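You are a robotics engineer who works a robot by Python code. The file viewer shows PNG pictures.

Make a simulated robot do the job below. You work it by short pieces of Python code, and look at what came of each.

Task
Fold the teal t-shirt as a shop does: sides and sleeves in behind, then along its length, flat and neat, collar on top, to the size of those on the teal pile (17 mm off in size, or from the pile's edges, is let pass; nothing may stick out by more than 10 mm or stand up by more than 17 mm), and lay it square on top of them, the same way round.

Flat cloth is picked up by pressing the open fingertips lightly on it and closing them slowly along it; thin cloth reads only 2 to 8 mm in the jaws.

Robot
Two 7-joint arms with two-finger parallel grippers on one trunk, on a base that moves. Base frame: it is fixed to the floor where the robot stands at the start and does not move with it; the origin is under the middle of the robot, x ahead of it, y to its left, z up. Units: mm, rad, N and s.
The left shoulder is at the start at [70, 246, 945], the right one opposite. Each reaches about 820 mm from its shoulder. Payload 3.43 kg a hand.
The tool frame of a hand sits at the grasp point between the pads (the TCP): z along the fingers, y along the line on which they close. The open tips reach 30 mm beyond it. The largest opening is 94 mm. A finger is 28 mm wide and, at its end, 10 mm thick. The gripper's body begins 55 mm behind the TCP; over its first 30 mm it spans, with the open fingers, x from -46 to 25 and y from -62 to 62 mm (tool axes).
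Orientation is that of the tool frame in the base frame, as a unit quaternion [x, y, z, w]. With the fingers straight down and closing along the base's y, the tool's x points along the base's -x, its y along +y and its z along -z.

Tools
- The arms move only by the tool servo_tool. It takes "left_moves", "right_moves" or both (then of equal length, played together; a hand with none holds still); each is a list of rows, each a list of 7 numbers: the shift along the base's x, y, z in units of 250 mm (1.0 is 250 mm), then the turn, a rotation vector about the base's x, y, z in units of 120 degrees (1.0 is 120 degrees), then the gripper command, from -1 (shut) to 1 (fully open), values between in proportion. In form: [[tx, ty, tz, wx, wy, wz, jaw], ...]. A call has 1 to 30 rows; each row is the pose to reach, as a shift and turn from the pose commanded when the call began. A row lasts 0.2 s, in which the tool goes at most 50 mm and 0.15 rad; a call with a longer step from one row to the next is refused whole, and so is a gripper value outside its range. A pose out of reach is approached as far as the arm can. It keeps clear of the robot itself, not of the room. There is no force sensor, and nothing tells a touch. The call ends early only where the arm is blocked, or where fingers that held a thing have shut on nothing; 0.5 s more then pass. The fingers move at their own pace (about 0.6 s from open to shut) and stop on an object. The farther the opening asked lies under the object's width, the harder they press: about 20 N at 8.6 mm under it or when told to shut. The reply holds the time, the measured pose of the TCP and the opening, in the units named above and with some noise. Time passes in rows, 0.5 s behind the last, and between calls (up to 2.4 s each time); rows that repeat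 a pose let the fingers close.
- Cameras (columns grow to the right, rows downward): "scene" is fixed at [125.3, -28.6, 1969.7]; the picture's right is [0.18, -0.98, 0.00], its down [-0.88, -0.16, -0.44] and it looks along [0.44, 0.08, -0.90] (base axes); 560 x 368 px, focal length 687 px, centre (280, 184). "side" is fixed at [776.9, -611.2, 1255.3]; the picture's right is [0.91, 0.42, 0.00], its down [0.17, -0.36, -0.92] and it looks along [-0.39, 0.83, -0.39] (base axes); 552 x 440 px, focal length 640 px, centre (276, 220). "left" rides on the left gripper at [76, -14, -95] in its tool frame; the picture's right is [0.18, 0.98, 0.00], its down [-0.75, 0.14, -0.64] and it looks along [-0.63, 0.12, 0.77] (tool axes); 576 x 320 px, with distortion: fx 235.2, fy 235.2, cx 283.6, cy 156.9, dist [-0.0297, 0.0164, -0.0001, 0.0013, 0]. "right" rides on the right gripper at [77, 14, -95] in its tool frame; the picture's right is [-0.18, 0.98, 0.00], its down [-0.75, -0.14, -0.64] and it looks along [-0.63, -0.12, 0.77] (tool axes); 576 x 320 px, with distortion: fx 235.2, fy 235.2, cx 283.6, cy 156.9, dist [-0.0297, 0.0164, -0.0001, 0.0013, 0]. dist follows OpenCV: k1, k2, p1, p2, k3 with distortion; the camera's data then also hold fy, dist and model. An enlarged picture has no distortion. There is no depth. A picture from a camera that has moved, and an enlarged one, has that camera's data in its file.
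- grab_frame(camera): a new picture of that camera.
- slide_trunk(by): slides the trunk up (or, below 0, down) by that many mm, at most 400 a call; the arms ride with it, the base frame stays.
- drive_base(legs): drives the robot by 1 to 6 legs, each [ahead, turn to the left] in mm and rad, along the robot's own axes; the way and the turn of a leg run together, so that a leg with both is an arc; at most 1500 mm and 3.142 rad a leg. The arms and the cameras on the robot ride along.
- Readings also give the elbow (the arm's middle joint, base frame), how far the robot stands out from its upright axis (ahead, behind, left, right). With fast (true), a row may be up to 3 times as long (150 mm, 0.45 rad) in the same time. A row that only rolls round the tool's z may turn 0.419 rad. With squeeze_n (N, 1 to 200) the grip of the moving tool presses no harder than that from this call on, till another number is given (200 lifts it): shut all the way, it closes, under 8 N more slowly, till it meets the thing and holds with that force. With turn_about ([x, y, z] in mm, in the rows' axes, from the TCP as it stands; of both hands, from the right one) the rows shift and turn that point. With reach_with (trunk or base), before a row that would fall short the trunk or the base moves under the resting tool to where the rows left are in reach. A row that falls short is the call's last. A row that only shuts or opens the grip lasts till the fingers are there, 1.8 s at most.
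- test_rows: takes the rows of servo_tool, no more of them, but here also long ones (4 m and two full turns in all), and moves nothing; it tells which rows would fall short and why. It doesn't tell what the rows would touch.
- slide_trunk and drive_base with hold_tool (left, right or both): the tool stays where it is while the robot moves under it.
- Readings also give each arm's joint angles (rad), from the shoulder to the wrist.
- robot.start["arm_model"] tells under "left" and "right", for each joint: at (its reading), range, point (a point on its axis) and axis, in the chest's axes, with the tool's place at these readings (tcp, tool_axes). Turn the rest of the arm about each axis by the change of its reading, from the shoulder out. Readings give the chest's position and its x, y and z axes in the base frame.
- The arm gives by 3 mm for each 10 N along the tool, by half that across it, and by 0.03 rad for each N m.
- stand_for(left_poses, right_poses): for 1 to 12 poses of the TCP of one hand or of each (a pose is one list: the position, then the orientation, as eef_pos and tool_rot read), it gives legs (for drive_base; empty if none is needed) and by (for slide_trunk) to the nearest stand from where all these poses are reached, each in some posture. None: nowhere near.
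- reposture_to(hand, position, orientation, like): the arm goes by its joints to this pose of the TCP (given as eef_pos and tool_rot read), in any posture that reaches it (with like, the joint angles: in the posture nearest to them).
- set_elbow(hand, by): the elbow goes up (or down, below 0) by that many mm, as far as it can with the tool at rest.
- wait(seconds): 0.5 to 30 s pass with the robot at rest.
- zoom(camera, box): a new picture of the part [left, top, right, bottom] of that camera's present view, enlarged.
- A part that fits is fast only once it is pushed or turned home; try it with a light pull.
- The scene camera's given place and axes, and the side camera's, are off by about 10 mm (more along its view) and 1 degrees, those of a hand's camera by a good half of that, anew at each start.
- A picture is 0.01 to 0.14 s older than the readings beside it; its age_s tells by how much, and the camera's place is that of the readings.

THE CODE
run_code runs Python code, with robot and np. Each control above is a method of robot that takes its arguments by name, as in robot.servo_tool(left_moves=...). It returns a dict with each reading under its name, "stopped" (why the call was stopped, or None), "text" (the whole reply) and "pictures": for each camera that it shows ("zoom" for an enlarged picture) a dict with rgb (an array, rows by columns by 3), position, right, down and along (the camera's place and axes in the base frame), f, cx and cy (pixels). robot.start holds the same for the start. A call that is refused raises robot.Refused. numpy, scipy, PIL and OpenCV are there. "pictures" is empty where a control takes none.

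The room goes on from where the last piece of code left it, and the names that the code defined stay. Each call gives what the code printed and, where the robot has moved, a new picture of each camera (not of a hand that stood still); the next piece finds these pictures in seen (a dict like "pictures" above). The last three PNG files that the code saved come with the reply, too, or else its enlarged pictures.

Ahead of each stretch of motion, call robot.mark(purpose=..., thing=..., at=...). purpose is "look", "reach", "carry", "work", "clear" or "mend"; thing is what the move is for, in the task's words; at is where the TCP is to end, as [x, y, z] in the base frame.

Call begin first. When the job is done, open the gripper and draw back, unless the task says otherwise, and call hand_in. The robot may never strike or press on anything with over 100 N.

Request:
begin()

```text
The code runs in /workdir/runs/start0.
time: 0.0
left_eef_pos: [541.0, 171.9, 1149.1]
left_tool_rot: [0.001, 1.0, 0.001, 0.001]
left_gripper_width: 93.8
left_joint angles: [2.524, -0.005, 0.431, 0.524, 0.916, -2.742, 1.424]
left_elbow: [259.0, 232.0, 1165.0]
right_eef_pos: [389.2, -169.1, 1146.1]
right_tool_rot: [-0.001, 1.0, 0.001, 0.0]
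right_gripper_width: 93.8
right_joint angles: [2.765, 0.565, 1.131, 1.431, 0.438, -2.615, 1.913]
right_elbow: [177.0, -379.0, 1181.0]
trunk travel left (down, up): [-525.0, 315.0]
robot x, y, heading: [4.4, -0.6, 0.004]
stands out: [590.0, 270.0, 310.0, 460.0]
chest position: [0.1, -0.1, 944.9]
chest axes: [[1.0, 0.0, -0.0001], [0.0, 1.0, 0.0001], [0.0001, -0.0001, 1.0]]
at 0 s; pictures: scene, right, left, side
```

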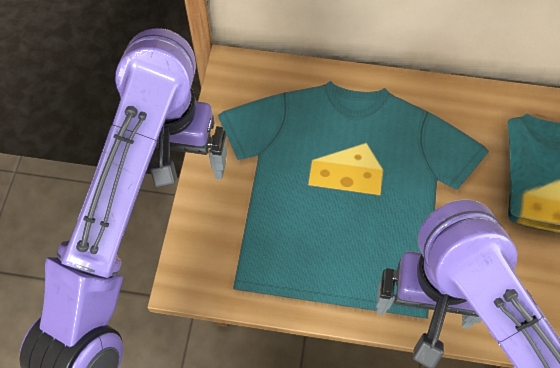

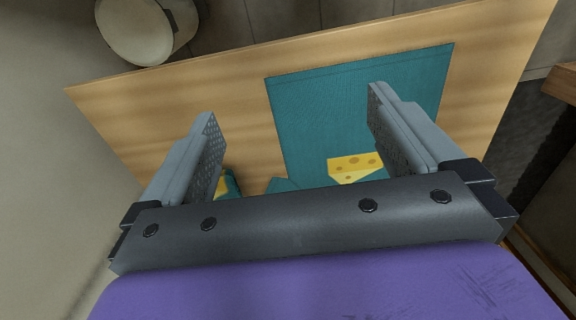

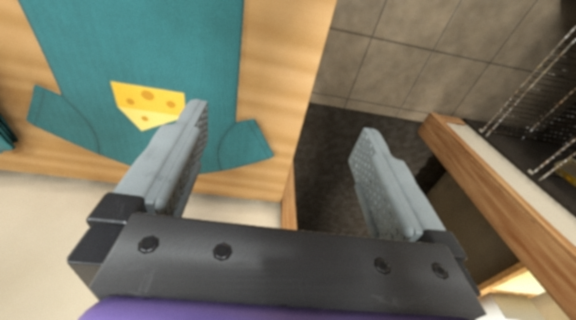

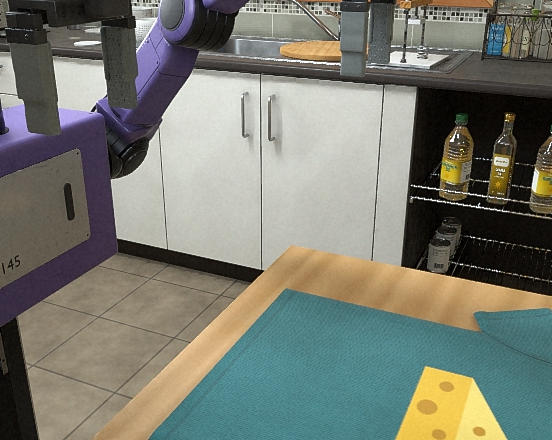

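```python
import json
from PIL import Image
print({k:(v if k not in('pictures','text') else '...') for k,v in robot.start.items()})
for k,p in robot.start['pictures'].items():
    print(k,{a:b for a,b in p.items() if a!='rgb'})
r=robot.zoom(camera='scene',box=[420,60,560,260])
print(r.keys(), r['text'])
r2=robot.zoom(camera='scene',box=[200,60,520,340])
```

```text
{'stopped': None, 'text': '...', 'time': 0.0, 'left_eef_pos': [541.0, 171.9, 1149.1], 'left_tool_rot': [0.001, 1.0, 0.001, 0.001], 'left_gripper_width': 93.8, 'left_joint angles': [2.524, -0.005, 0.431, 0.524, 0.916, -2.742, 1.424], 'left_elbow': [259.0, 232.0, 1165.0], 'right_eef_pos': [389.2, -169.1, 1146.1], 'right_tool_rot': [-0.001, 1.0, 0.001, 0.0], 'right_gripper_width': 93.8, 'right_joint angles': [2.765, 0.565, 1.131, 1.431, 0.438, -2.615, 1.913], 'right_elbow': [177.0, -379.0, 1181.0], 'trunk travel left (down, up)': [-525.0, 315.0], 'robot x, y, heading': [4.4, -0.6, 0.004], 'stands out': [590.0, 270.0, 310.0, 460.0], 'chest position': [0.1, -0.1, 944.9], 'chest axes': [[1.0, 0.0, -0.0001], [0.0, 1.0, 0.0001], [0.0001, -0.0001, 1.0]], 'pictures': '...', 'arm_model': {'left': {'at': [2.52462, -0.00506, 0.43075, 0.52342, 0.91647, -2.74261, 1.42419], 'range': [[-1.15192, 2.96706], [-0.40143, 2.56563], [-2.56563, 2.56563], [0.03491, 2.51327], [-2.86234, 2.86234], [-2.86234, 2.86234], [-3.00197, 3.00197]], 'point': [[69.9, 177.1, 0.1], [69.9, 246.3, 0.1], [120.1, 245.9, 70.9], [259.3, 232.5, 220.6], [342.1, 220.3, 293.6], [540.2, 171.8, 394.4], [540.3, 171.9, 339.4]], 'axis': [[0.0, -1.0, 0.0001], [-0.8157, 0.0, 0.5785], [-0.5785, 0.0051, -0.8157], [0.3433, 0.9086, -0.2378], [-0.8709, 0.2131, -0.4429], [-0.8582, -0.1255, 0.4978], [-0.0027, -0.001, 1.0]], 'slides': [False, False, False, False, False, False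, False], 'tcp': [540.7, 172.0, 204.4], 'tool_axes': [[-1.0, 0.0018, -0.0026], [0.0018, 1.0, 0.001], [0.0027, 0.001, -1.0]]}, 'right': {'at': [2.76408, 0.56496, 1.1301, 1.43169, 0.4386, -2.6145, 1.91358], 'range': [[-1.15192, 2.96706], [-0.40143, 2.56563], [-2.56563, 2.56563], [0.03491, 2.51327], [-2.86234, 2.86234], [-2.86234, 2.86234], [-3.00197, 3.00197]], 'point': [[69.9, -177.0, 0.1], [69.9, -246.2, 0.1], [96.9, -292.7, 68.3], [177.0, -378.6, 236.1], [249.4, -324.4, 300.7], [388.7, -169.2, 391.4], [388.8, -169.2, 336.4]], 'axis': [[0.0, -1.0, 0.0001], [0.9296, 0.0, -0.3685], [0.3113, -0.5354, 0.7852], [-0.7566, 0.3603, 0.5456], [0.6126, 0.6823, 0.3989], [0.8155, 0.2928, -0.4993], [0.0008, 0.0008, -1.0]], 'slides': [False, False, False, False, False, False, False], 'tcp': [388.9, -169.1, 201.4], 'tool_axes': [[-1.0, -0.0016, -0.0008], [-0.0016, 1.0, 0.0008], [0.0008, 0.0008, -1.0]]}}}
scene {'position': array([ 125.3,  -28.6, 1969.7]), 'right': array([ 0.1774, -0.9841,  0.    ]), 'down': array([-0.882 , -0.159 , -0.4437]), 'along': array([ 0.4367,  0.0787, -0.8962]), 'f': 686.7, 'cx': 280.0, 'cy': 184.0, 'age_s': 0.105}
right {'position': array([ 313. , -156.2, 1239.8]), 'right': array([1.830e-01, 9.831e-01, 8.000e-04]), 'down': array([ 0.7534, -0.1409,  0.6424]), 'along': array([ 0.6317, -0.1169, -0.7664]), 'f': 235.2, 'cx': 283.6, 'cy': 156.9, 'fy': 235.2, 'dist': array([-0.0297,  0.0164, -0.0001,  0.0013,  0.    ]), 'model': 'radial', 'age_s': 0.105}
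left {'position': array([ 464.5,  157.5, 1243.3]), 'right': array([-1.818e-01,  9.833e-01,  7.000e-04]), 'down': array([0.7525, 0.1387, 0.6438]), 'along': array([ 0.6331,  0.1176, -0.7652]), 'f': 235.2, 'cx': 283.6, 'cy': 156.9, 'fy': 235.2, 'dist': array([-0.0297,  0.0164, -0.0001,  0.0013,  0.    ]), 'model': 'radial', 'age_s': 0.086}
side {'position': array([ 776.9, -611.2, 1255.3]), 'right': array([0.9061, 0.4231, 0.    ]), 'down': array([ 0.166 , -0.3554, -0.9199]), 'along': array([-0.3892,  0.8335, -0.3923]), 'f': 639.9, 'cx': 276.0, 'cy': 220.0, 'age_s': 0.1}
dict_keys(['stopped', 'text', '1.84 times; it has an f, cx and cy of its own', 'pictures']) 1.84 times; it has an f, cx and cy of its own
at 0 s; pictures: 002_zoom.png, 003_zoom.png
```

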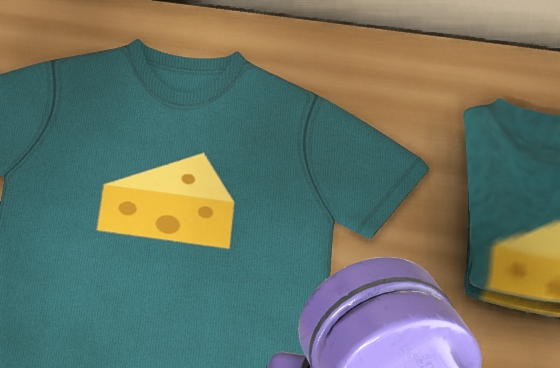

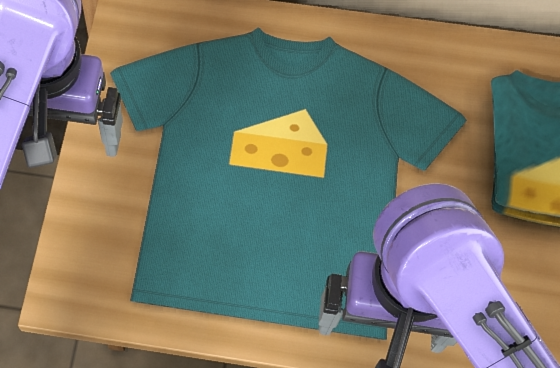

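```python
import cv2, os
from scipy.spatial.transform import Rotation as Rot
P0=robot.start['pictures']
def save(p,name,s=1):
    a=p['rgb'] if isinstance(p,dict) else p
    im=Image.fromarray(np.asarray(a).astype(np.uint8))
    if s!=1: im=im.resize((int(im.width*s),int(im.height*s)),Image.LANCZOS)
    im.save(name)
save(P0['scene'],'s.png',2.5);save(P0['left'],'l.png',2.5);save(P0['right'],'r.png',2.5)
print(os.getcwd(), os.listdir('.'))
```

```text
/workdir/runs/start0 ['now.json', '.link', 'r.png', '.new', '.mark', 's.png', '.shown', 'l.png', 'printed.txt', 'pics']
at 0 s; pictures: s.png, l.png, r.png
```

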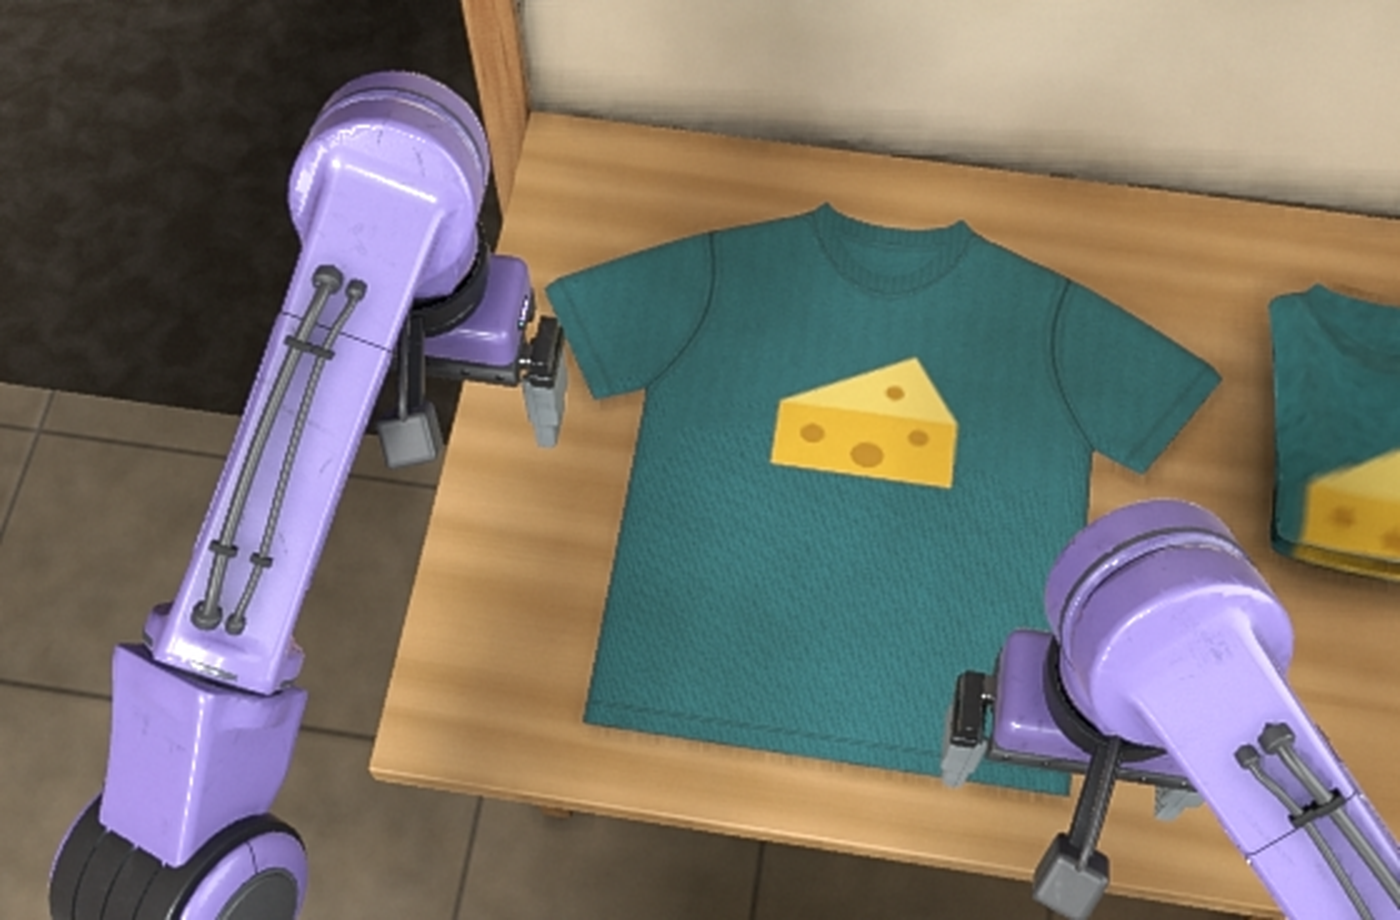

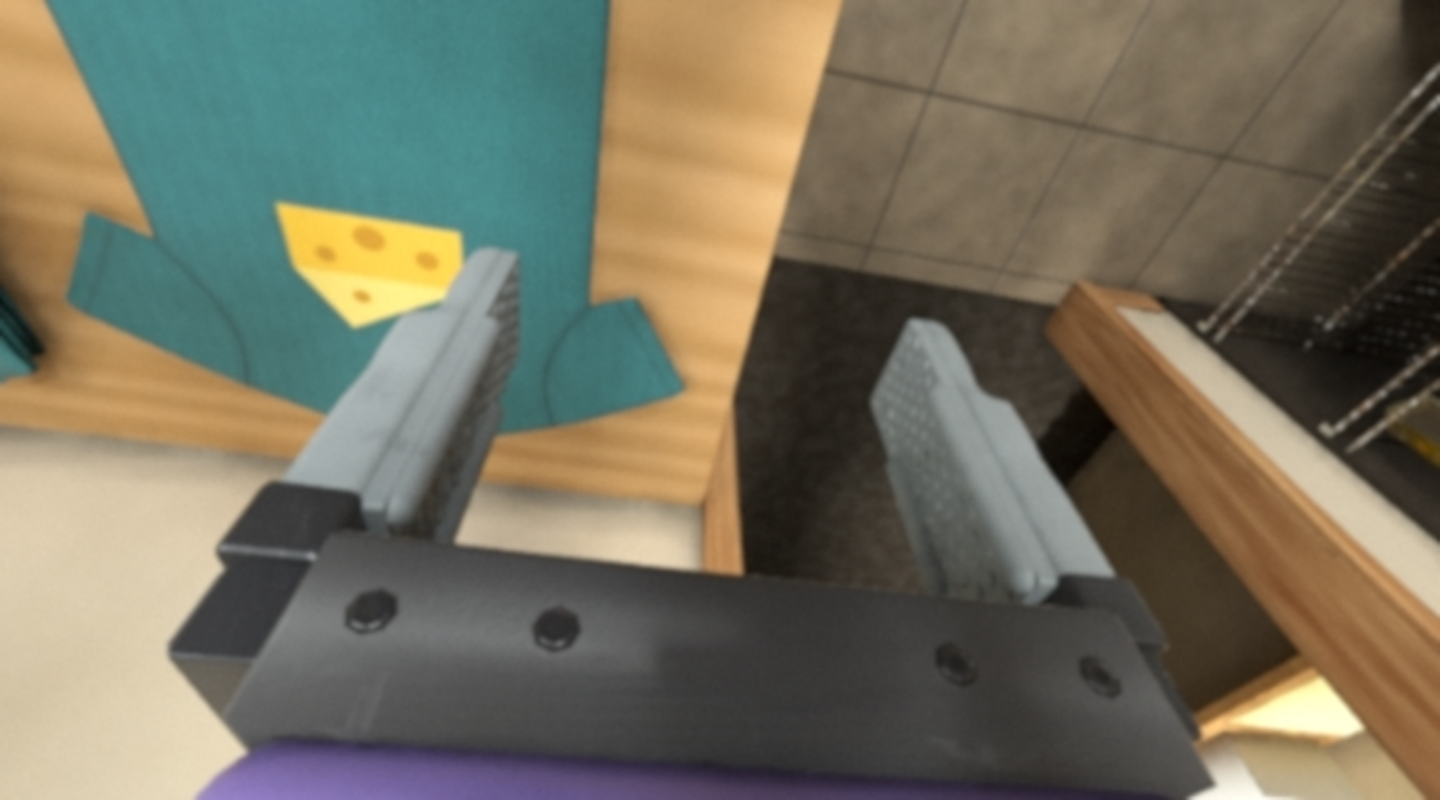

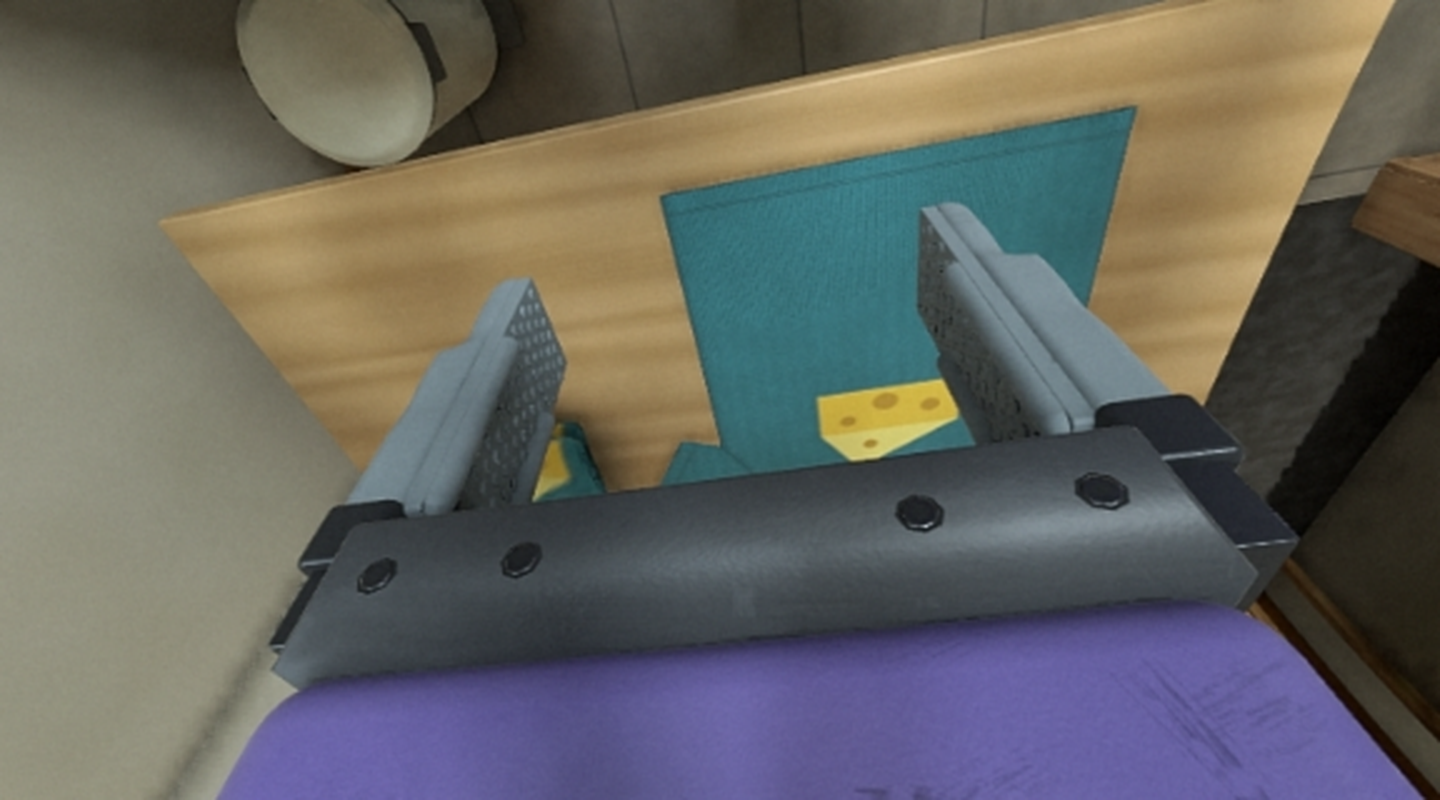

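```python
def zoom(cam,box):
    r=robot.zoom(camera=cam,box=box); p=r['pictures']; return p['zoom'] if 'zoom' in p else list(p.values())[0]
Z={}
Z['sc']=zoom('scene',[295,135,395,201])
Z['sd']=zoom('side',[380,340,520,440])
Z['l']=zoom('left',[90,70,210,140])
Z['r']=zoom('right',[300,130,420,200])
for k,p in Z.items(): print(k,p['rgb'].shape,{a:b for a,b in p.items() if a!='rgb'})
W=max(p['rgb'].shape[1] for p in Z.values());H=max(p['rgb'].shape[0] for p in Z.values())
c=np.zeros((2*H,2*W,3),np.uint8)
for i,p in enumerate(Z.values()):
    a=p['rgb'];c[(i//2)*H:(i//2)*H+a.shape[0],(i%2)*W:(i%2)*W+a.shape[1]]=a
save(c,'c.png');print(W,H)
save(P0['side'],'sd.png',2.5)
```

```text
sc (368, 560, 3) {'position': array([ 125.3,  -28.6, 1969.7]), 'right': array([ 0.1774, -0.9841,  0.    ]), 'down': array([-0.882 , -0.159 , -0.4437]), 'along': array([ 0.4367,  0.0787, -0.8962]), 'f': 3828.9, 'cx': -82.4, 'cy': 273.2, 'age_s': 0.105}
sd (440, 552, 3) {'position': array([ 776.9, -611.2, 1255.3]), 'right': array([0.9061, 0.4231, 0.    ]), 'down': array([ 0.166 , -0.3554, -0.9199]), 'along': array([-0.3892,  0.8335, -0.3923]), 'f': 2523.0, 'cx': -410.1, 'cy': -427.4, 'age_s': 0.1}
l (320, 576, 3) {'position': array([ 464.5,  157.5, 1243.3]), 'right': array([-1.818e-01,  9.833e-01,  7.000e-04]), 'down': array([0.7525, 0.1387, 0.6438]), 'along': array([ 0.6331,  0.1176, -0.7652]), 'f': 1056.0, 'cx': 895.7, 'cy': 395.9, 'age_s': 0.086}
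r (320, 576, 3) {'position': array([ 313. , -156.2, 1239.8]), 'right': array([1.830e-01, 9.831e-01, 8.000e-04]), 'down': array([ 0.7534, -0.1409,  0.6424]), 'along': array([ 0.6317, -0.1169, -0.7664]), 'f': 1067.2, 'cx': -60.8, 'cy': 122.9, 'age_s': 0.105}
576 440
at 0 s; pictures: c.png, sd.png
```

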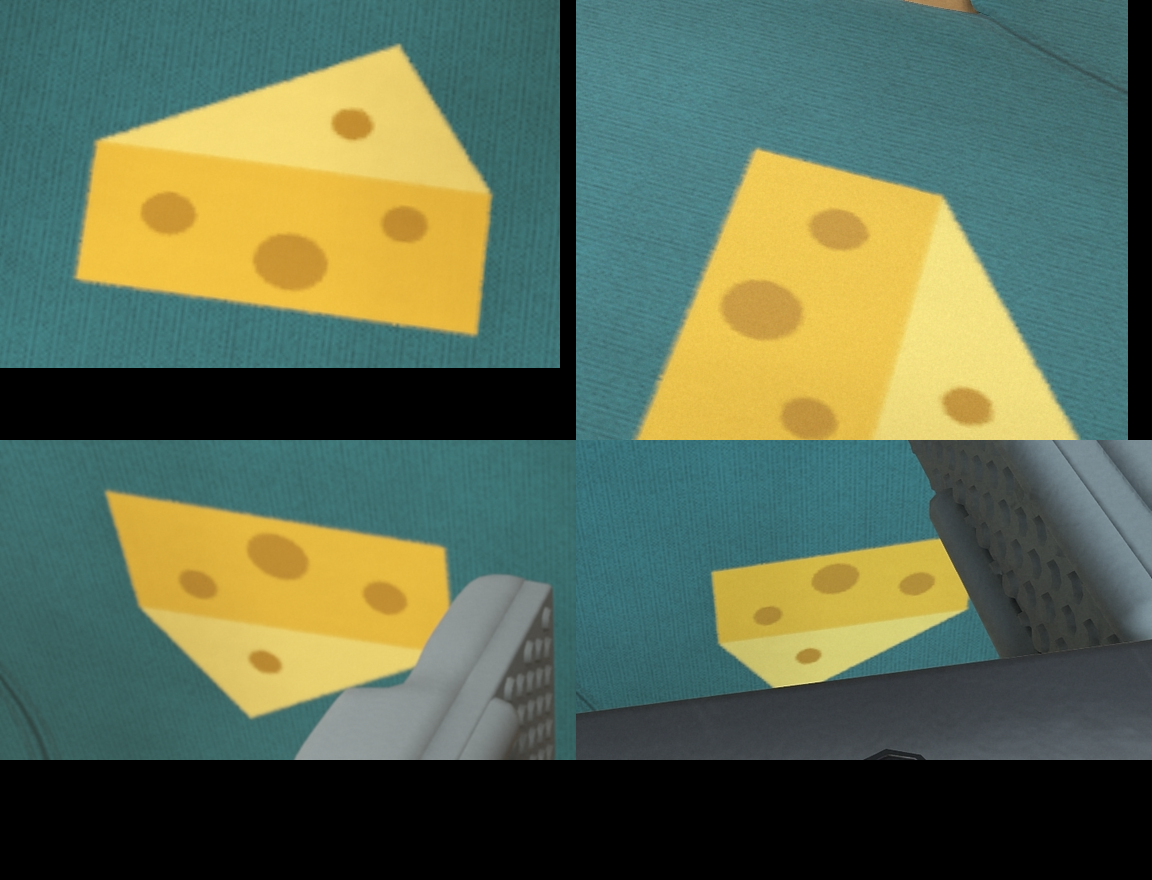

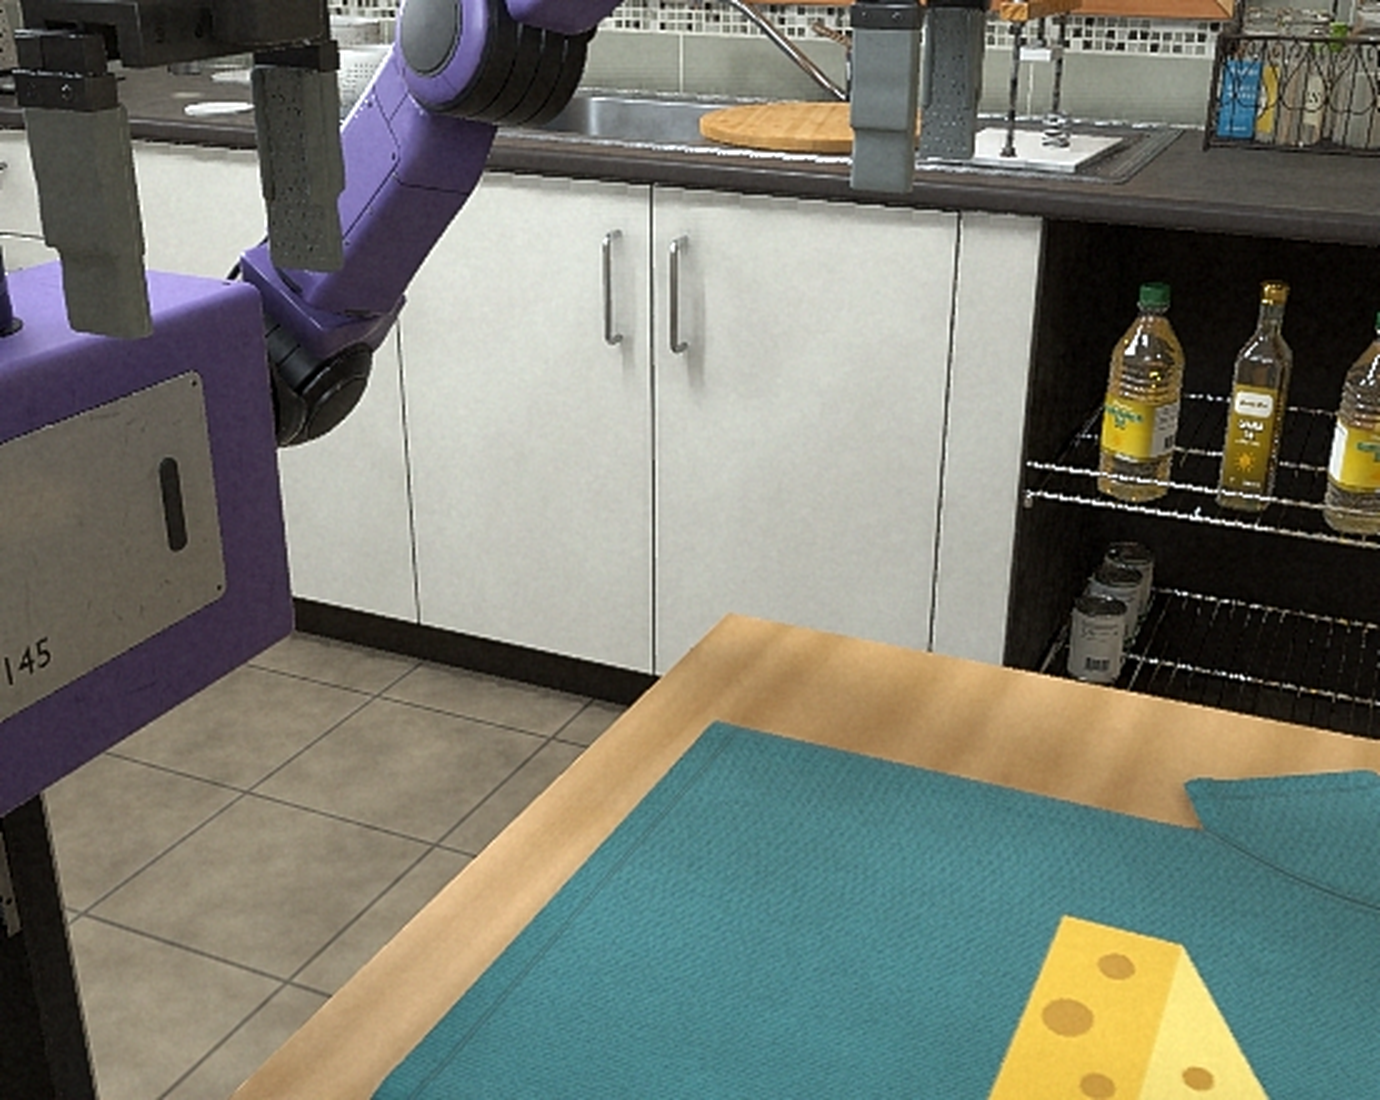

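```python
Z['sdR']=zoom('side',[0,20,160,148])
Z['sdL']=zoom('side',[320,0,420,80])
Z['scL']=zoom('scene',[190,130,270,183])
Z['scR']=zoom('scene',[365,265,495,350])
def tile(ps,name,nc=2):
    ps=[p['rgb'] if isinstance(p,dict) else p for p in ps]
    W=max(p.shape[1] for p in ps);H=max(p.shape[0] for p in ps)
    nr=(len(ps)+nc-1)//nc
    c=np.zeros((nr*H,nc*W,3),np.uint8)
    for i,a in enumerate(ps):
        c[(i//nc)*H:(i//nc)*H+a.shape[0],(i%nc)*W:(i%nc)*W+a.shape[1]]=a
    save(c,name);print('tile',W,H)
tile([Z[k] for k in('sdR','sdL','scL','scR')],'c.png')
```

```text
tile 560 440
at 0 s; pictures: c.png
```

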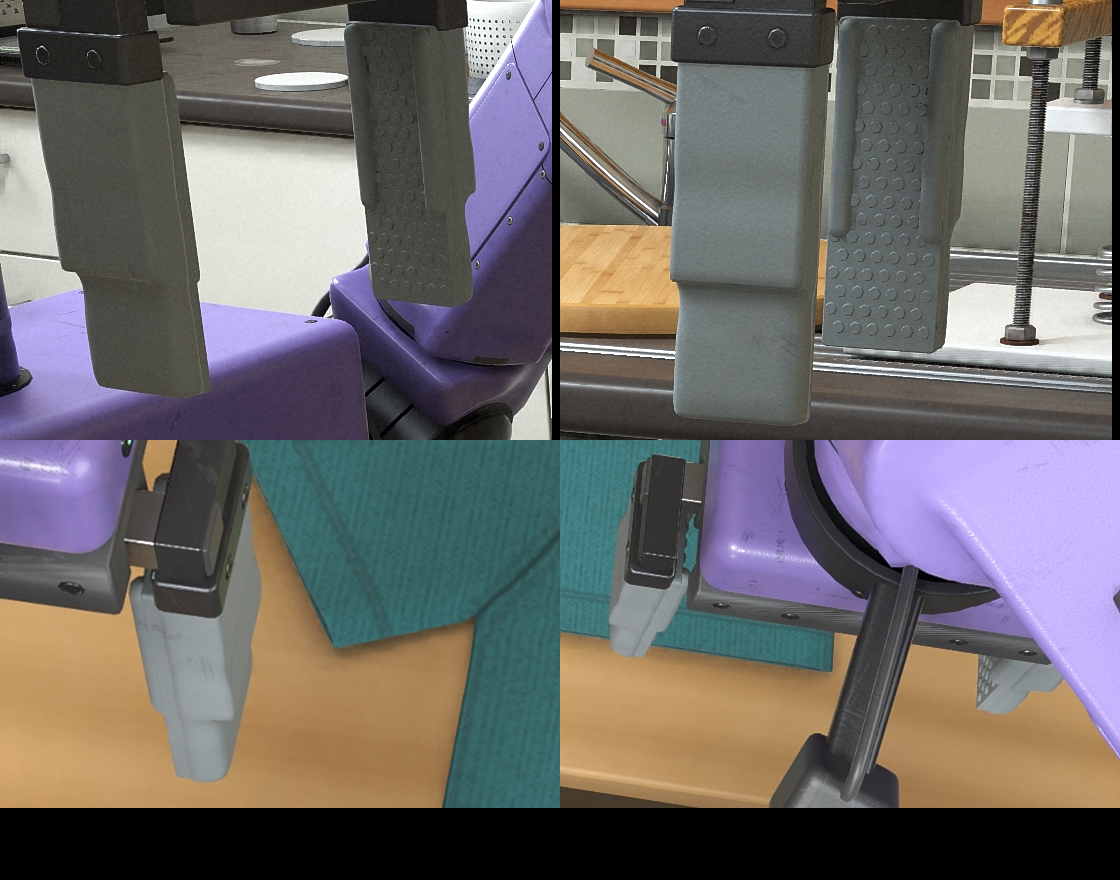

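```python
from scipy.optimize import least_squares
def norm_xy(p,u,v):
    x=(u-p['cx'])/p['f']; y=(v-p['cy'])/p.get('fy',p['f'])
    if 'dist' in p and p['dist'] is not None:
        K=np.array([[p['f'],0,p['cx']],[0,p.get('fy',p['f']),p['cy']],[0,0,1]])
        x,y=cv2.undistortPoints(np.array([[[u,v]]],float),K,np.array(p['dist']))[0,0]
    return np.array([x,y])
def Rc(p):
    M=np.array([p['right'],p['down'],p['along']]).T
    U,_,V=np.linalg.svd(M);return U@V
obs=[] # cam, name, xy, sigma(norm), picture
def add(cam,p,d,s=1,off=(0,0),sig=1.0):
    for n,(u,v) in d.items():
        obs.append((cam,n,norm_xy(p,(u-off[0])/s,(v-off[1])/s),sig/p['f'],p))
add('scene',Z['sc'],dict(cBL=(76,278),cBR=(477,336),cAp=(400,44),cLT=(96,141),cRT=(491,193),hB=(290,262),hL=(168,213),hR=(404,224),hT=(352,124)),sig=2)
add('side',Z['sd'],dict(cBL=(755,149),cLT=(943,196),hB=(762,310),hL=(838,229),hR=(809,418),hT=(967,406)),off=(576,0),sig=2)
add('left',Z['l'],dict(cBR=(105,490),cBL=(445,547),cRT=(140,606),cAp=(250,718),hB=(277,556),hL=(385,598),hR=(198,584),hT=(265,662)),off=(0,440),sig=1.5)
add('right',Z['r'],dict(cBR=(711,572),cRT=(719,644),hB=(835,579),hL=(917,584),hR=(768,616),hT=(808,656)),off=(576,440),sig=1.5)
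add('scene',P0['scene'],dict(hemL=(585,721),hemR=(1069,795),slLT=(547,288),slLB=(596,399),apL=(646,388),slRT=(1221,378),slRB=(1143,473),apR=(1092,451),tFL=(370,770),tBL=(532,112)),s=2.5,sig=0.7)
add('side',P0['side'],dict(hemL=(716,721),slLB=(1185,781),apL=(1203,829),tFL=(729,613)),s=2.5,sig=0.8)
add('left',P0['left'],dict(slLT=(685,388),slLB=(637,297),apL=(590,305),slRT=(66,299),slRB=(89,211),apR=(153,236),tBL=(703,505)),s=2.5,sig=0.8)
add('right',P0['right'],dict(hemL=(1137,106),hemR=(661,196),slRB=(681,442),apR=(720,446),tFR=(160,221)),s=2.5,sig=0.7)
known={'k1':[389.2,-122.2,1116.1],'k2':[389.2,-226,1116.1],'k3':[541,218.8,1119.1],'k4':[541,115,1119.1],'k5':[527.5,125,1119.1],'k6':[375.7,-122.2,1116.1],'k7':[375.7,-216,1116.1]}
add('side',Z['sdR'],dict(k1=(414,302),k2=(147,391)),sig=4)
add('side',Z['sdL'],dict(k3=(879.5,349),k4=(738,419)),off=(560,0),sig=5)
add('scene',Z['scL'],dict(k5=(176,776)),off=(0,440),sig=5)
add('scene',Z['scR'],dict(k6=(646,655),k7=(976,708)),off=(560,440),sig=4)
cams=['scene','side','left','right']
def ray0(p,xy): d=Rc(p)@np.array([xy[0],xy[1],1]);return p['position'],d
names=sorted({o[1] for o in obs if o[1] not in known})
def hit0(p,xy,z):
    o,d=ray0(p,xy);return o+d*(z-o[2])/d[2]
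init={}
for o in obs:
    if o[1] in names and o[1] not in init: init[o[1]]=hit0(o[4],o[2],750)[:2]
def unpack(x):
    C={c:x[6*i:6*i+6] for i,c in enumerate(cams)}; z=x[24]
    pts={n:np.array([x[25+2*i],x[26+2*i],z-(3 if n[0]=='t' else 0)]) for i,n in enumerate(names)}
    return C,z,pts
def res(x):
    C,z,pts=unpack(x);r=[]
    for cam,n,xy,s,p in obs:
        X=np.array(known[n]) if n in known else pts[n]
        R0=Rc(p);R=R0@Rot.from_rotvec(C[cam][3:]).as_matrix();o=p['position']+R0@C[cam][:3]
        q=R.T@(X-o);r+=list((q[:2]/q[2]-xy)/s)
    for c in cams:
        k=1 if c in('scene','side') else .55
        r+=list(C[c][:3]/(k*np.array([6,6,12])))+list(C[c][3:]/(k*0.012))
    return np.array(r)
x0=np.r_[np.zeros(24),750,np.concatenate([init[n] for n in names])]
s=least_squares(res,x0,x_scale='jac');C,zt,pts=unpack(s.x)
print('z',zt,'rms',np.sqrt(np.mean(s.fun**2)),'sd z',np.sqrt(np.linalg.inv(s.jac.T@s.jac)[24,24]))
for c in cams: print(c,C[c].round(4))
for n in names: print(n,pts[n].round(1))
for o,r in zip(obs,s.fun.reshape(-1,2)):
    if abs(r).max()>1.5: print(o[0],o[1],r.round(1))
```

```text
z 823.106092163041 rms 0.4568460849457164 sd z 1.613496559507019
scene [ 2.37300e+00 -8.18500e-01  1.27291e+01 -9.10000e-03  6.70000e-03
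  1.86000e-02]
side [ 3.1432e+00 -1.9471e+00 -5.0530e-01  1.6000e-03  2.2000e-03 -2.8000e-03]
left [-2.0120e-01 -5.3448e+00 -6.0990e-01  6.7000e-03  4.7000e-03 -1.9000e-03]
right [-2.1195e+00  1.4096e+00 -4.1887e+00  2.7000e-03 -2.0000e-03  2.5000e-03]
apL [726.5 108.5 823.1]
apR [ 726.6 -224.6  823.1]
cAp [785.1 -88.6 823.1]
cBL [680.4   7.7 823.1]
cBR [ 680.6 -124.6  823.1]
cLT [732.4   8.1 823.1]
cRT [ 733.2 -124.2  823.1]
hB [697.7 -61.5 823.1]
hL [709.1 -19.3 823.1]
hR [717.3 -97.  823.1]
hT [752.  -76.  823.1]
hemL [464.9 104.8 823.1]
hemR [ 466.  -223.8  823.1]
slLB [711.5 145.9 823.1]
slLT [800.6 199.5 823.1]
slRB [ 714.1 -262.4  823.1]
slRT [ 801.7 -317.   823.1]
tBL [965.3 245.5 820.1]
tFL [410.6 243.6 820.1]
tFR [ 412.3 -604.3  820.1]
side slLB [-0.1  2.2]
at 0 s; pictures: none, as the robot has not moved
```

```python
def campose(cam,p):
    R0=Rc(p);return p['position']+R0@C[cam][:3], R0@Rot.from_rotvec(C[cam][3:]).as_matrix()
def proj(cam,p,X):
    o,R=campose(cam,p);q=(np.asarray(X,float)-o)@R
    x=q[...,0]/q[...,2];y=q[...,1]/q[...,2]
    if p.get('dist') is not None:
        k1,k2,p1,p2,k3=p['dist'];r2=x*x+y*y;k=1+k1*r2+k2*r2*r2+k3*r2**3
        x,y=x*k+2*p1*x*y+p2*(r2+2*x*x),y*k+p1*(r2+2*y*y)+2*p2*x*y
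    u=x*p['f']+p['cx'];v=y*p.get('fy',p['f'])+p['cy']
    u=np.where(q[...,2]>0,u,-1e4)
    return np.stack([u,v],-1)
def hit(cam,p,u,v,z):
    o,R=campose(cam,p);xy=norm_xy(p,u,v);d=R@np.array([xy[0],xy[1],1]);return o+d*(z-o[2])/d[2]
def top(cam,p,z,xr=(400,980),yr=(-620,260),s=1.5,grid=50,raw=False):
    xs=xr[1]-(np.arange(int((xr[1]-xr[0])*s))+.5)/s; ys=yr[1]-(np.arange(int((yr[1]-yr[0])*s))+.5)/s
    X=np.stack(list(np.meshgrid(xs,ys,indexing='ij'))+[np.full((len(xs),len(ys)),z)],-1)
    uv=proj(cam,p,X).astype(np.float32)-.5
    im=cv2.remap(np.ascontiguousarray(p['rgb']).astype(np.uint8),uv[...,0],uv[...,1],cv2.INTER_CUBIC)
    if raw: return im
    return gridit(im,xr,yr,s,grid)
def gridit(im,xr,yr,s,grid=50):
    ov=im.copy()
    for x in range(int(np.ceil(xr[0]/grid))*grid,int(xr[1]),grid):
        r=int((xr[1]-x)*s);cv2.line(ov,(0,r),(im.shape[1],r),(255,255,255),1)
    for y in range(int(np.ceil(yr[0]/grid))*grid,int(yr[1]),grid):
        c=int((yr[1]-y)*s);cv2.line(ov,(c,0),(c,im.shape[0]),(255,255,255),1)
    im=cv2.addWeighted(ov,.3,im,.7,0)
    for x in range(int(np.ceil(xr[0]/grid))*grid,int(xr[1]),grid):
        cv2.putText(im,str(x),(2,int((xr[1]-x)*s)-2),0,.4,(255,255,255),1,cv2.LINE_AA)
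    for y in range(int(np.ceil(yr[0]/grid))*grid,int(yr[1]),grid):
        cv2.putText(im,str(y),(int((yr[1]-y)*s)+2,12),0,.4,(255,255,255),1,cv2.LINE_AA)
    return im
save(top('scene',P0['scene'],823),'t.png')
Z['pile']=zoom('scene',[480,100,560,250])
Z['pileL']=zoom('left',[0,90,80,170])
Z['pileR']=zoom('right',[190,155,270,205])
Z['pile2']=zoom('scene',[490,185,560,240])
tile([Z['pile'],Z['pile2'],Z['pileL'],Z['pileR']],'c.png')
```

```text
tile 576 368
at 0 s; pictures: t.png, c.png
```

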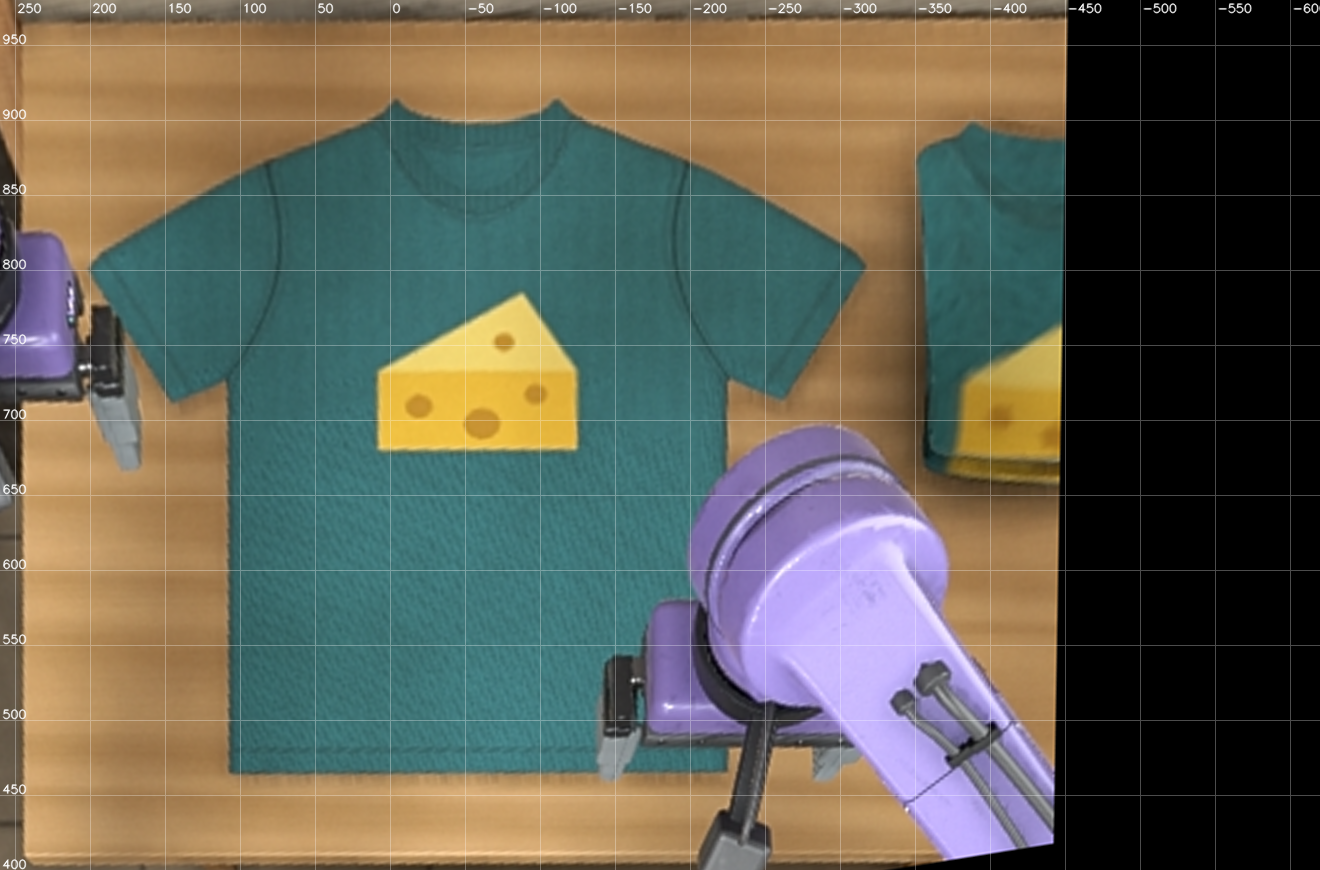

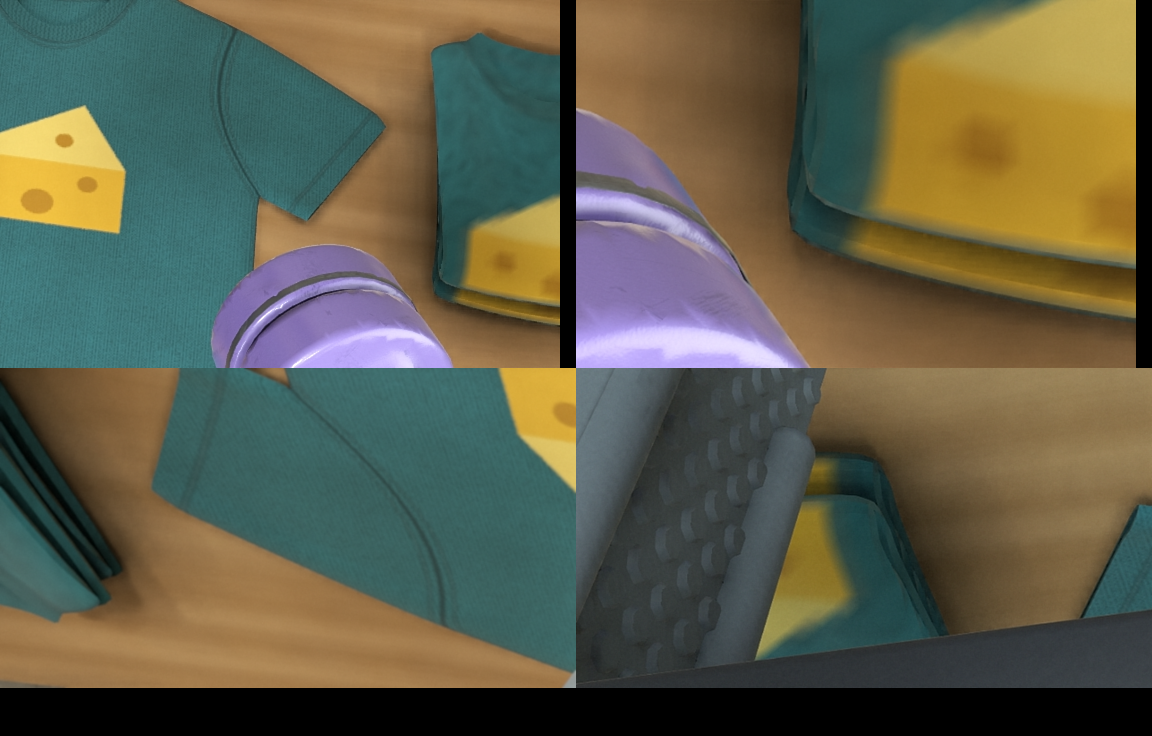

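```python
import time
a=zoom('side',[460,285,552,358]);b=zoom('side',[245,255,337,328]);c=zoom('scene',[310,70,403,131]);d=zoom('left',[0,105,50,160])
Z['pl2']=d
e=zoom('scene',[490,100,560,146]);Z['pile3']=e
f=zoom('right',[200,160,260,200]);Z['pr2']=f
tile([a,b,c,d,e,f],'c.png')
def hity(cam,p,u,v,y):
    o,R=campose(cam,p);xy=norm_xy(p,u,v);d=R@np.array([xy[0],xy[1],1]);return o+d*(y-o[1])/d[1]
for y in (140,177):
    print(hity('side',P0['side'],255/2.5,290/2.5,y),hity('side',P0['side'],292/2.5,635/2.5,y))
for y in (40,60,80): print('col',hity('side',P0['side'],100/2.5,1090/2.5,y))
```

```text
tile 576 440
[ 142.12319257  140.         1023.88248759] [142.92349677 140.         792.95935041]
[ 110.65646024  177.         1012.36159184] [111.49626722 177.         770.04015523]
col [  8.28581542  40.         442.29497935]
col [-15.46223373  60.         417.20275681]
col [-39.21028289  80.         392.11053428]
at 0 s; pictures: c.png
```

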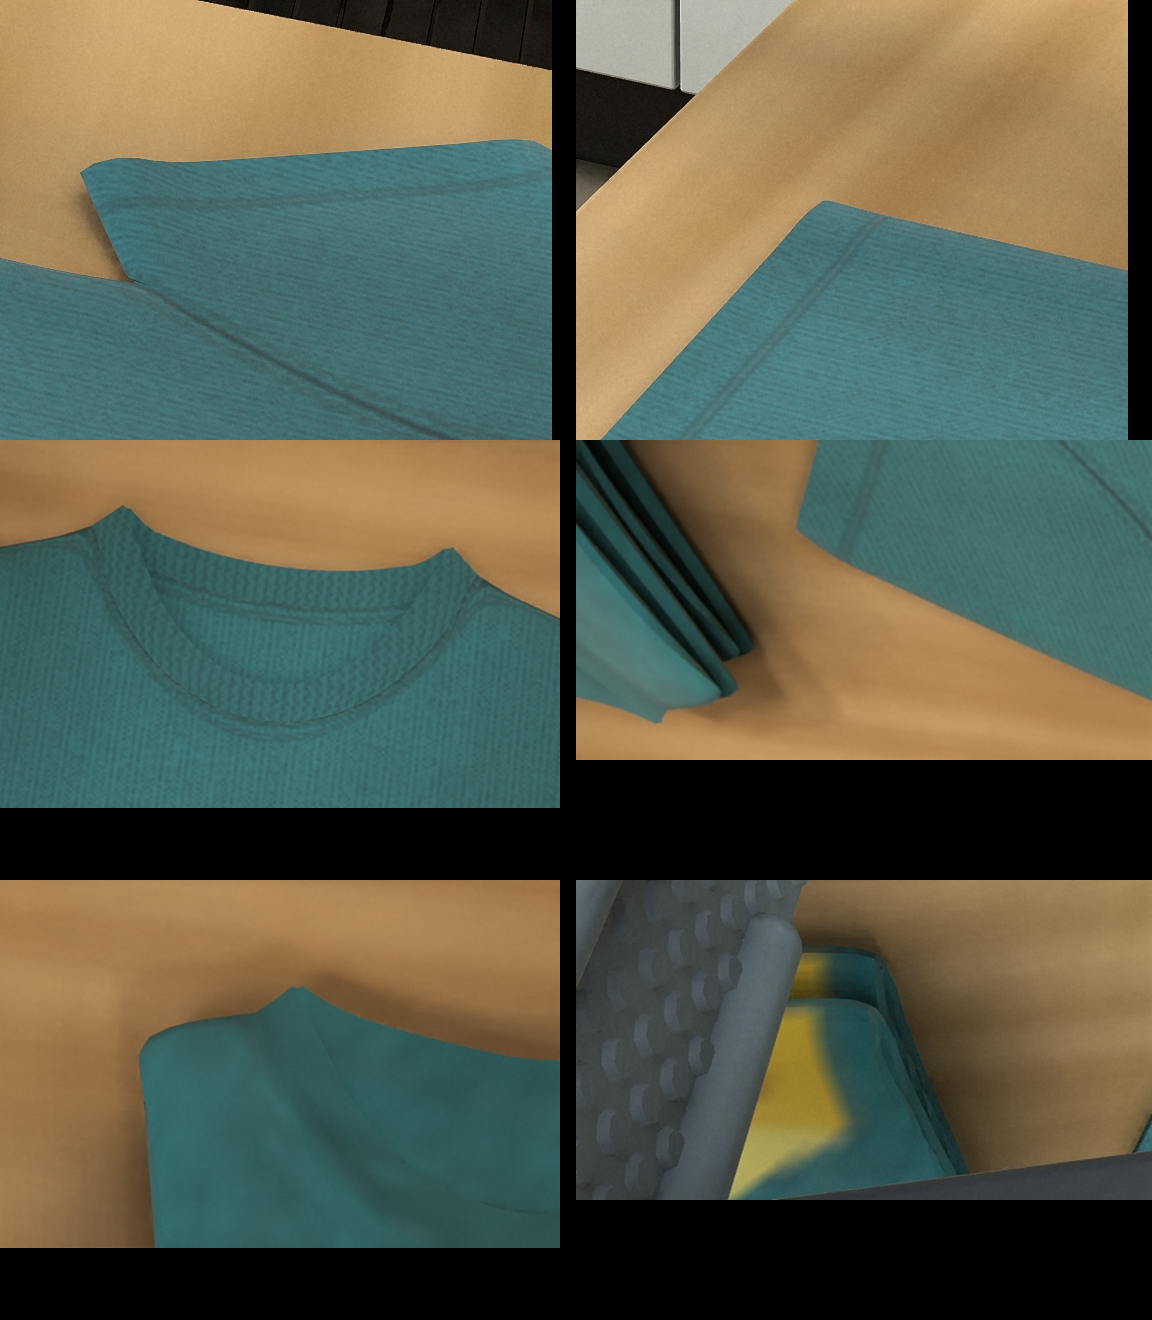

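```python
def tri(L):
    A=np.zeros((3,3));b=np.zeros(3);rs=[]
    for cam,p,u,v in L:
        o,R=campose(cam,p);xy=norm_xy(p,u,v);d=R@np.array([xy[0],xy[1],1]);d/=np.linalg.norm(d)
        M=np.eye(3)-np.outer(d,d);A+=M;b+=M@o;rs.append((M,o))
    X=np.linalg.solve(A,b);return X.round(1),[round(float(np.linalg.norm(M@(X-o))),1) for M,o in rs]
print('collar tip',tri([('scene',Z['pile3'],298,107),('left',Z['pl2'],84,281)]))
print('corner',tri([('scene',Z['pile3'],141,170),('left',Z['pl2'],144,252)]))
print('cheese',tri([('scene',Z['pile2'],315,55),('right',Z['pr2'],275,246)]))
print('bottom far',hit('left',Z['pl2'],179,210,824))
print('near left top',hit('scene',Z['pile2'],235,195,850),'near left bottom',hit('scene',Z['pile2'],218,232,826), hit('right',Z['pr2'],302,73,826))
print('near mid',hit('scene',Z['pile2'],559,318,828),hit('scene',Z['pile2'],559,265,850))
save(top('scene',P0['scene'],853,xr=(600,950),yr=(-500,-280),s=3,grid=20),'t.png')
```

```text
collar tip (array([ 881.1, -380.2,  848.8]), [0.2, 0.2])
corner (array([ 854. , -341.9,  855.7]), [0.4, 0.4])
cheese (array([ 707.2, -370.4,  858.2]), [0.7, 0.7])
bottom far [ 862.18179395 -359.22563576  824.        ]
near left top [ 666.9772753 -353.0970223  850.       ] near left bottom [ 666.99000572 -355.75893649  826.        ] [ 667.79962083 -353.35848705  826.        ]
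near mid [ 655.31970567 -444.41276191  828.        ] [ 660.18582281 -436.59917819  850.        ]
at 0 s; pictures: t.png
```

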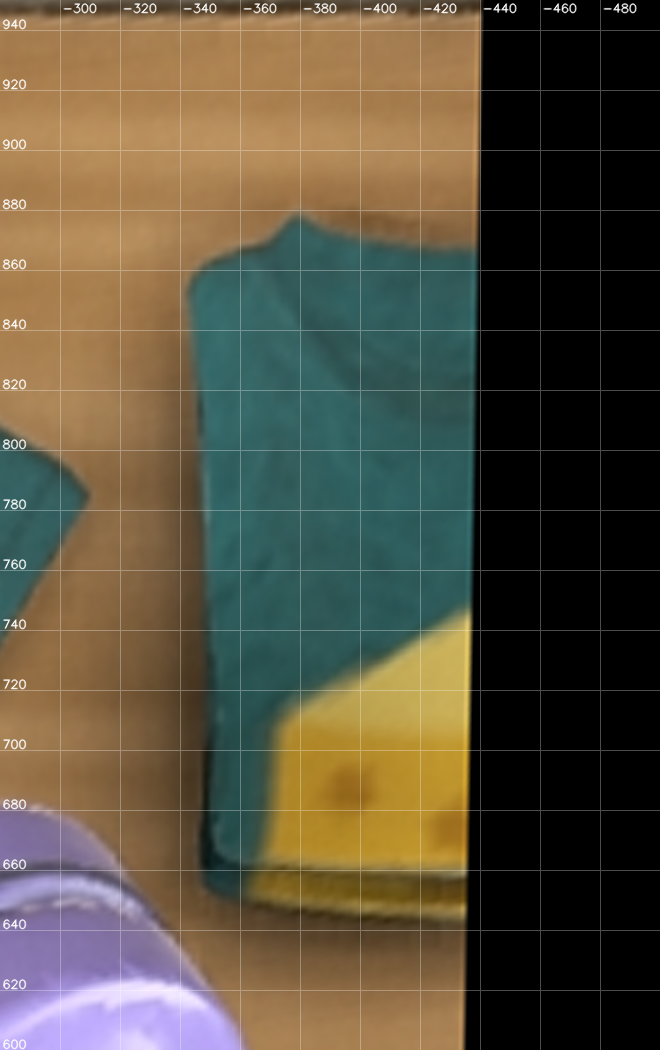

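```python
a=zoom('scene',[140,290,280,368]);Z['leg']=a
b=zoom('right',[50,0,300,110]);Z['rfloor']=b
c=zoom('right',[330,0,576,130]);Z['rfloor2']=c
d=zoom('side',[0,260,220,440]);Z['sfloor']=d
tile([a,b,c,d],'c.png')
for z in (0,300,600,780): print(z,hit('scene',P0['scene'],218,326,z).round(),hit('scene',P0['scene'],229,327,z).round())
print('bin',hit('right',P0['right'],370/2.5,165/2.5,300).round(),hit('right',P0['right'],490/2.5,50/2.5,0).round())
qd=[0,1,0,0]
print(robot.stand_for(left_poses=[[870,31,851]+qd,[870,-147,851]+qd,[870,-139,1030]+qd],right_poses=[[485,31,851]+qd,[485,-147,851]+qd,[485,-139,1030]+qd]))
print(robot.stand_for(right_poses=[[870,31,851]+qd,[870,-147,851]+qd,[870,-139,1030]+qd],left_poses=[[485,31,851]+qd,[485,-147,851]+qd,[485,-139,1030]+qd]))
```

```text
tile 576 440
0 [590. 229.   0.] [592. 197.   0.]
300 [520. 189. 300.] [522. 162. 300.]
600 [450. 149. 600.] [451. 127. 600.]
780 [408. 126. 780.] [409. 107. 780.]
bin [ 520. -747.  300.] [ 436. -598.    0.]
{'stopped': None, 'text': 'legs: [[0.0, 0.464], [335.4, 0.0], [0.0, -1.511]]\nby: 300.0', 'legs': [[0.0, 0.464], [335.4, 0.0], [0.0, -1.511]], 'by': 300.0, 'pictures': {}}
{'stopped': None, 'text': 'legs: None\nby: None', 'legs': None, 'by': None, 'pictures': {}}
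at 0 s; pictures: scene, side, c.png
```

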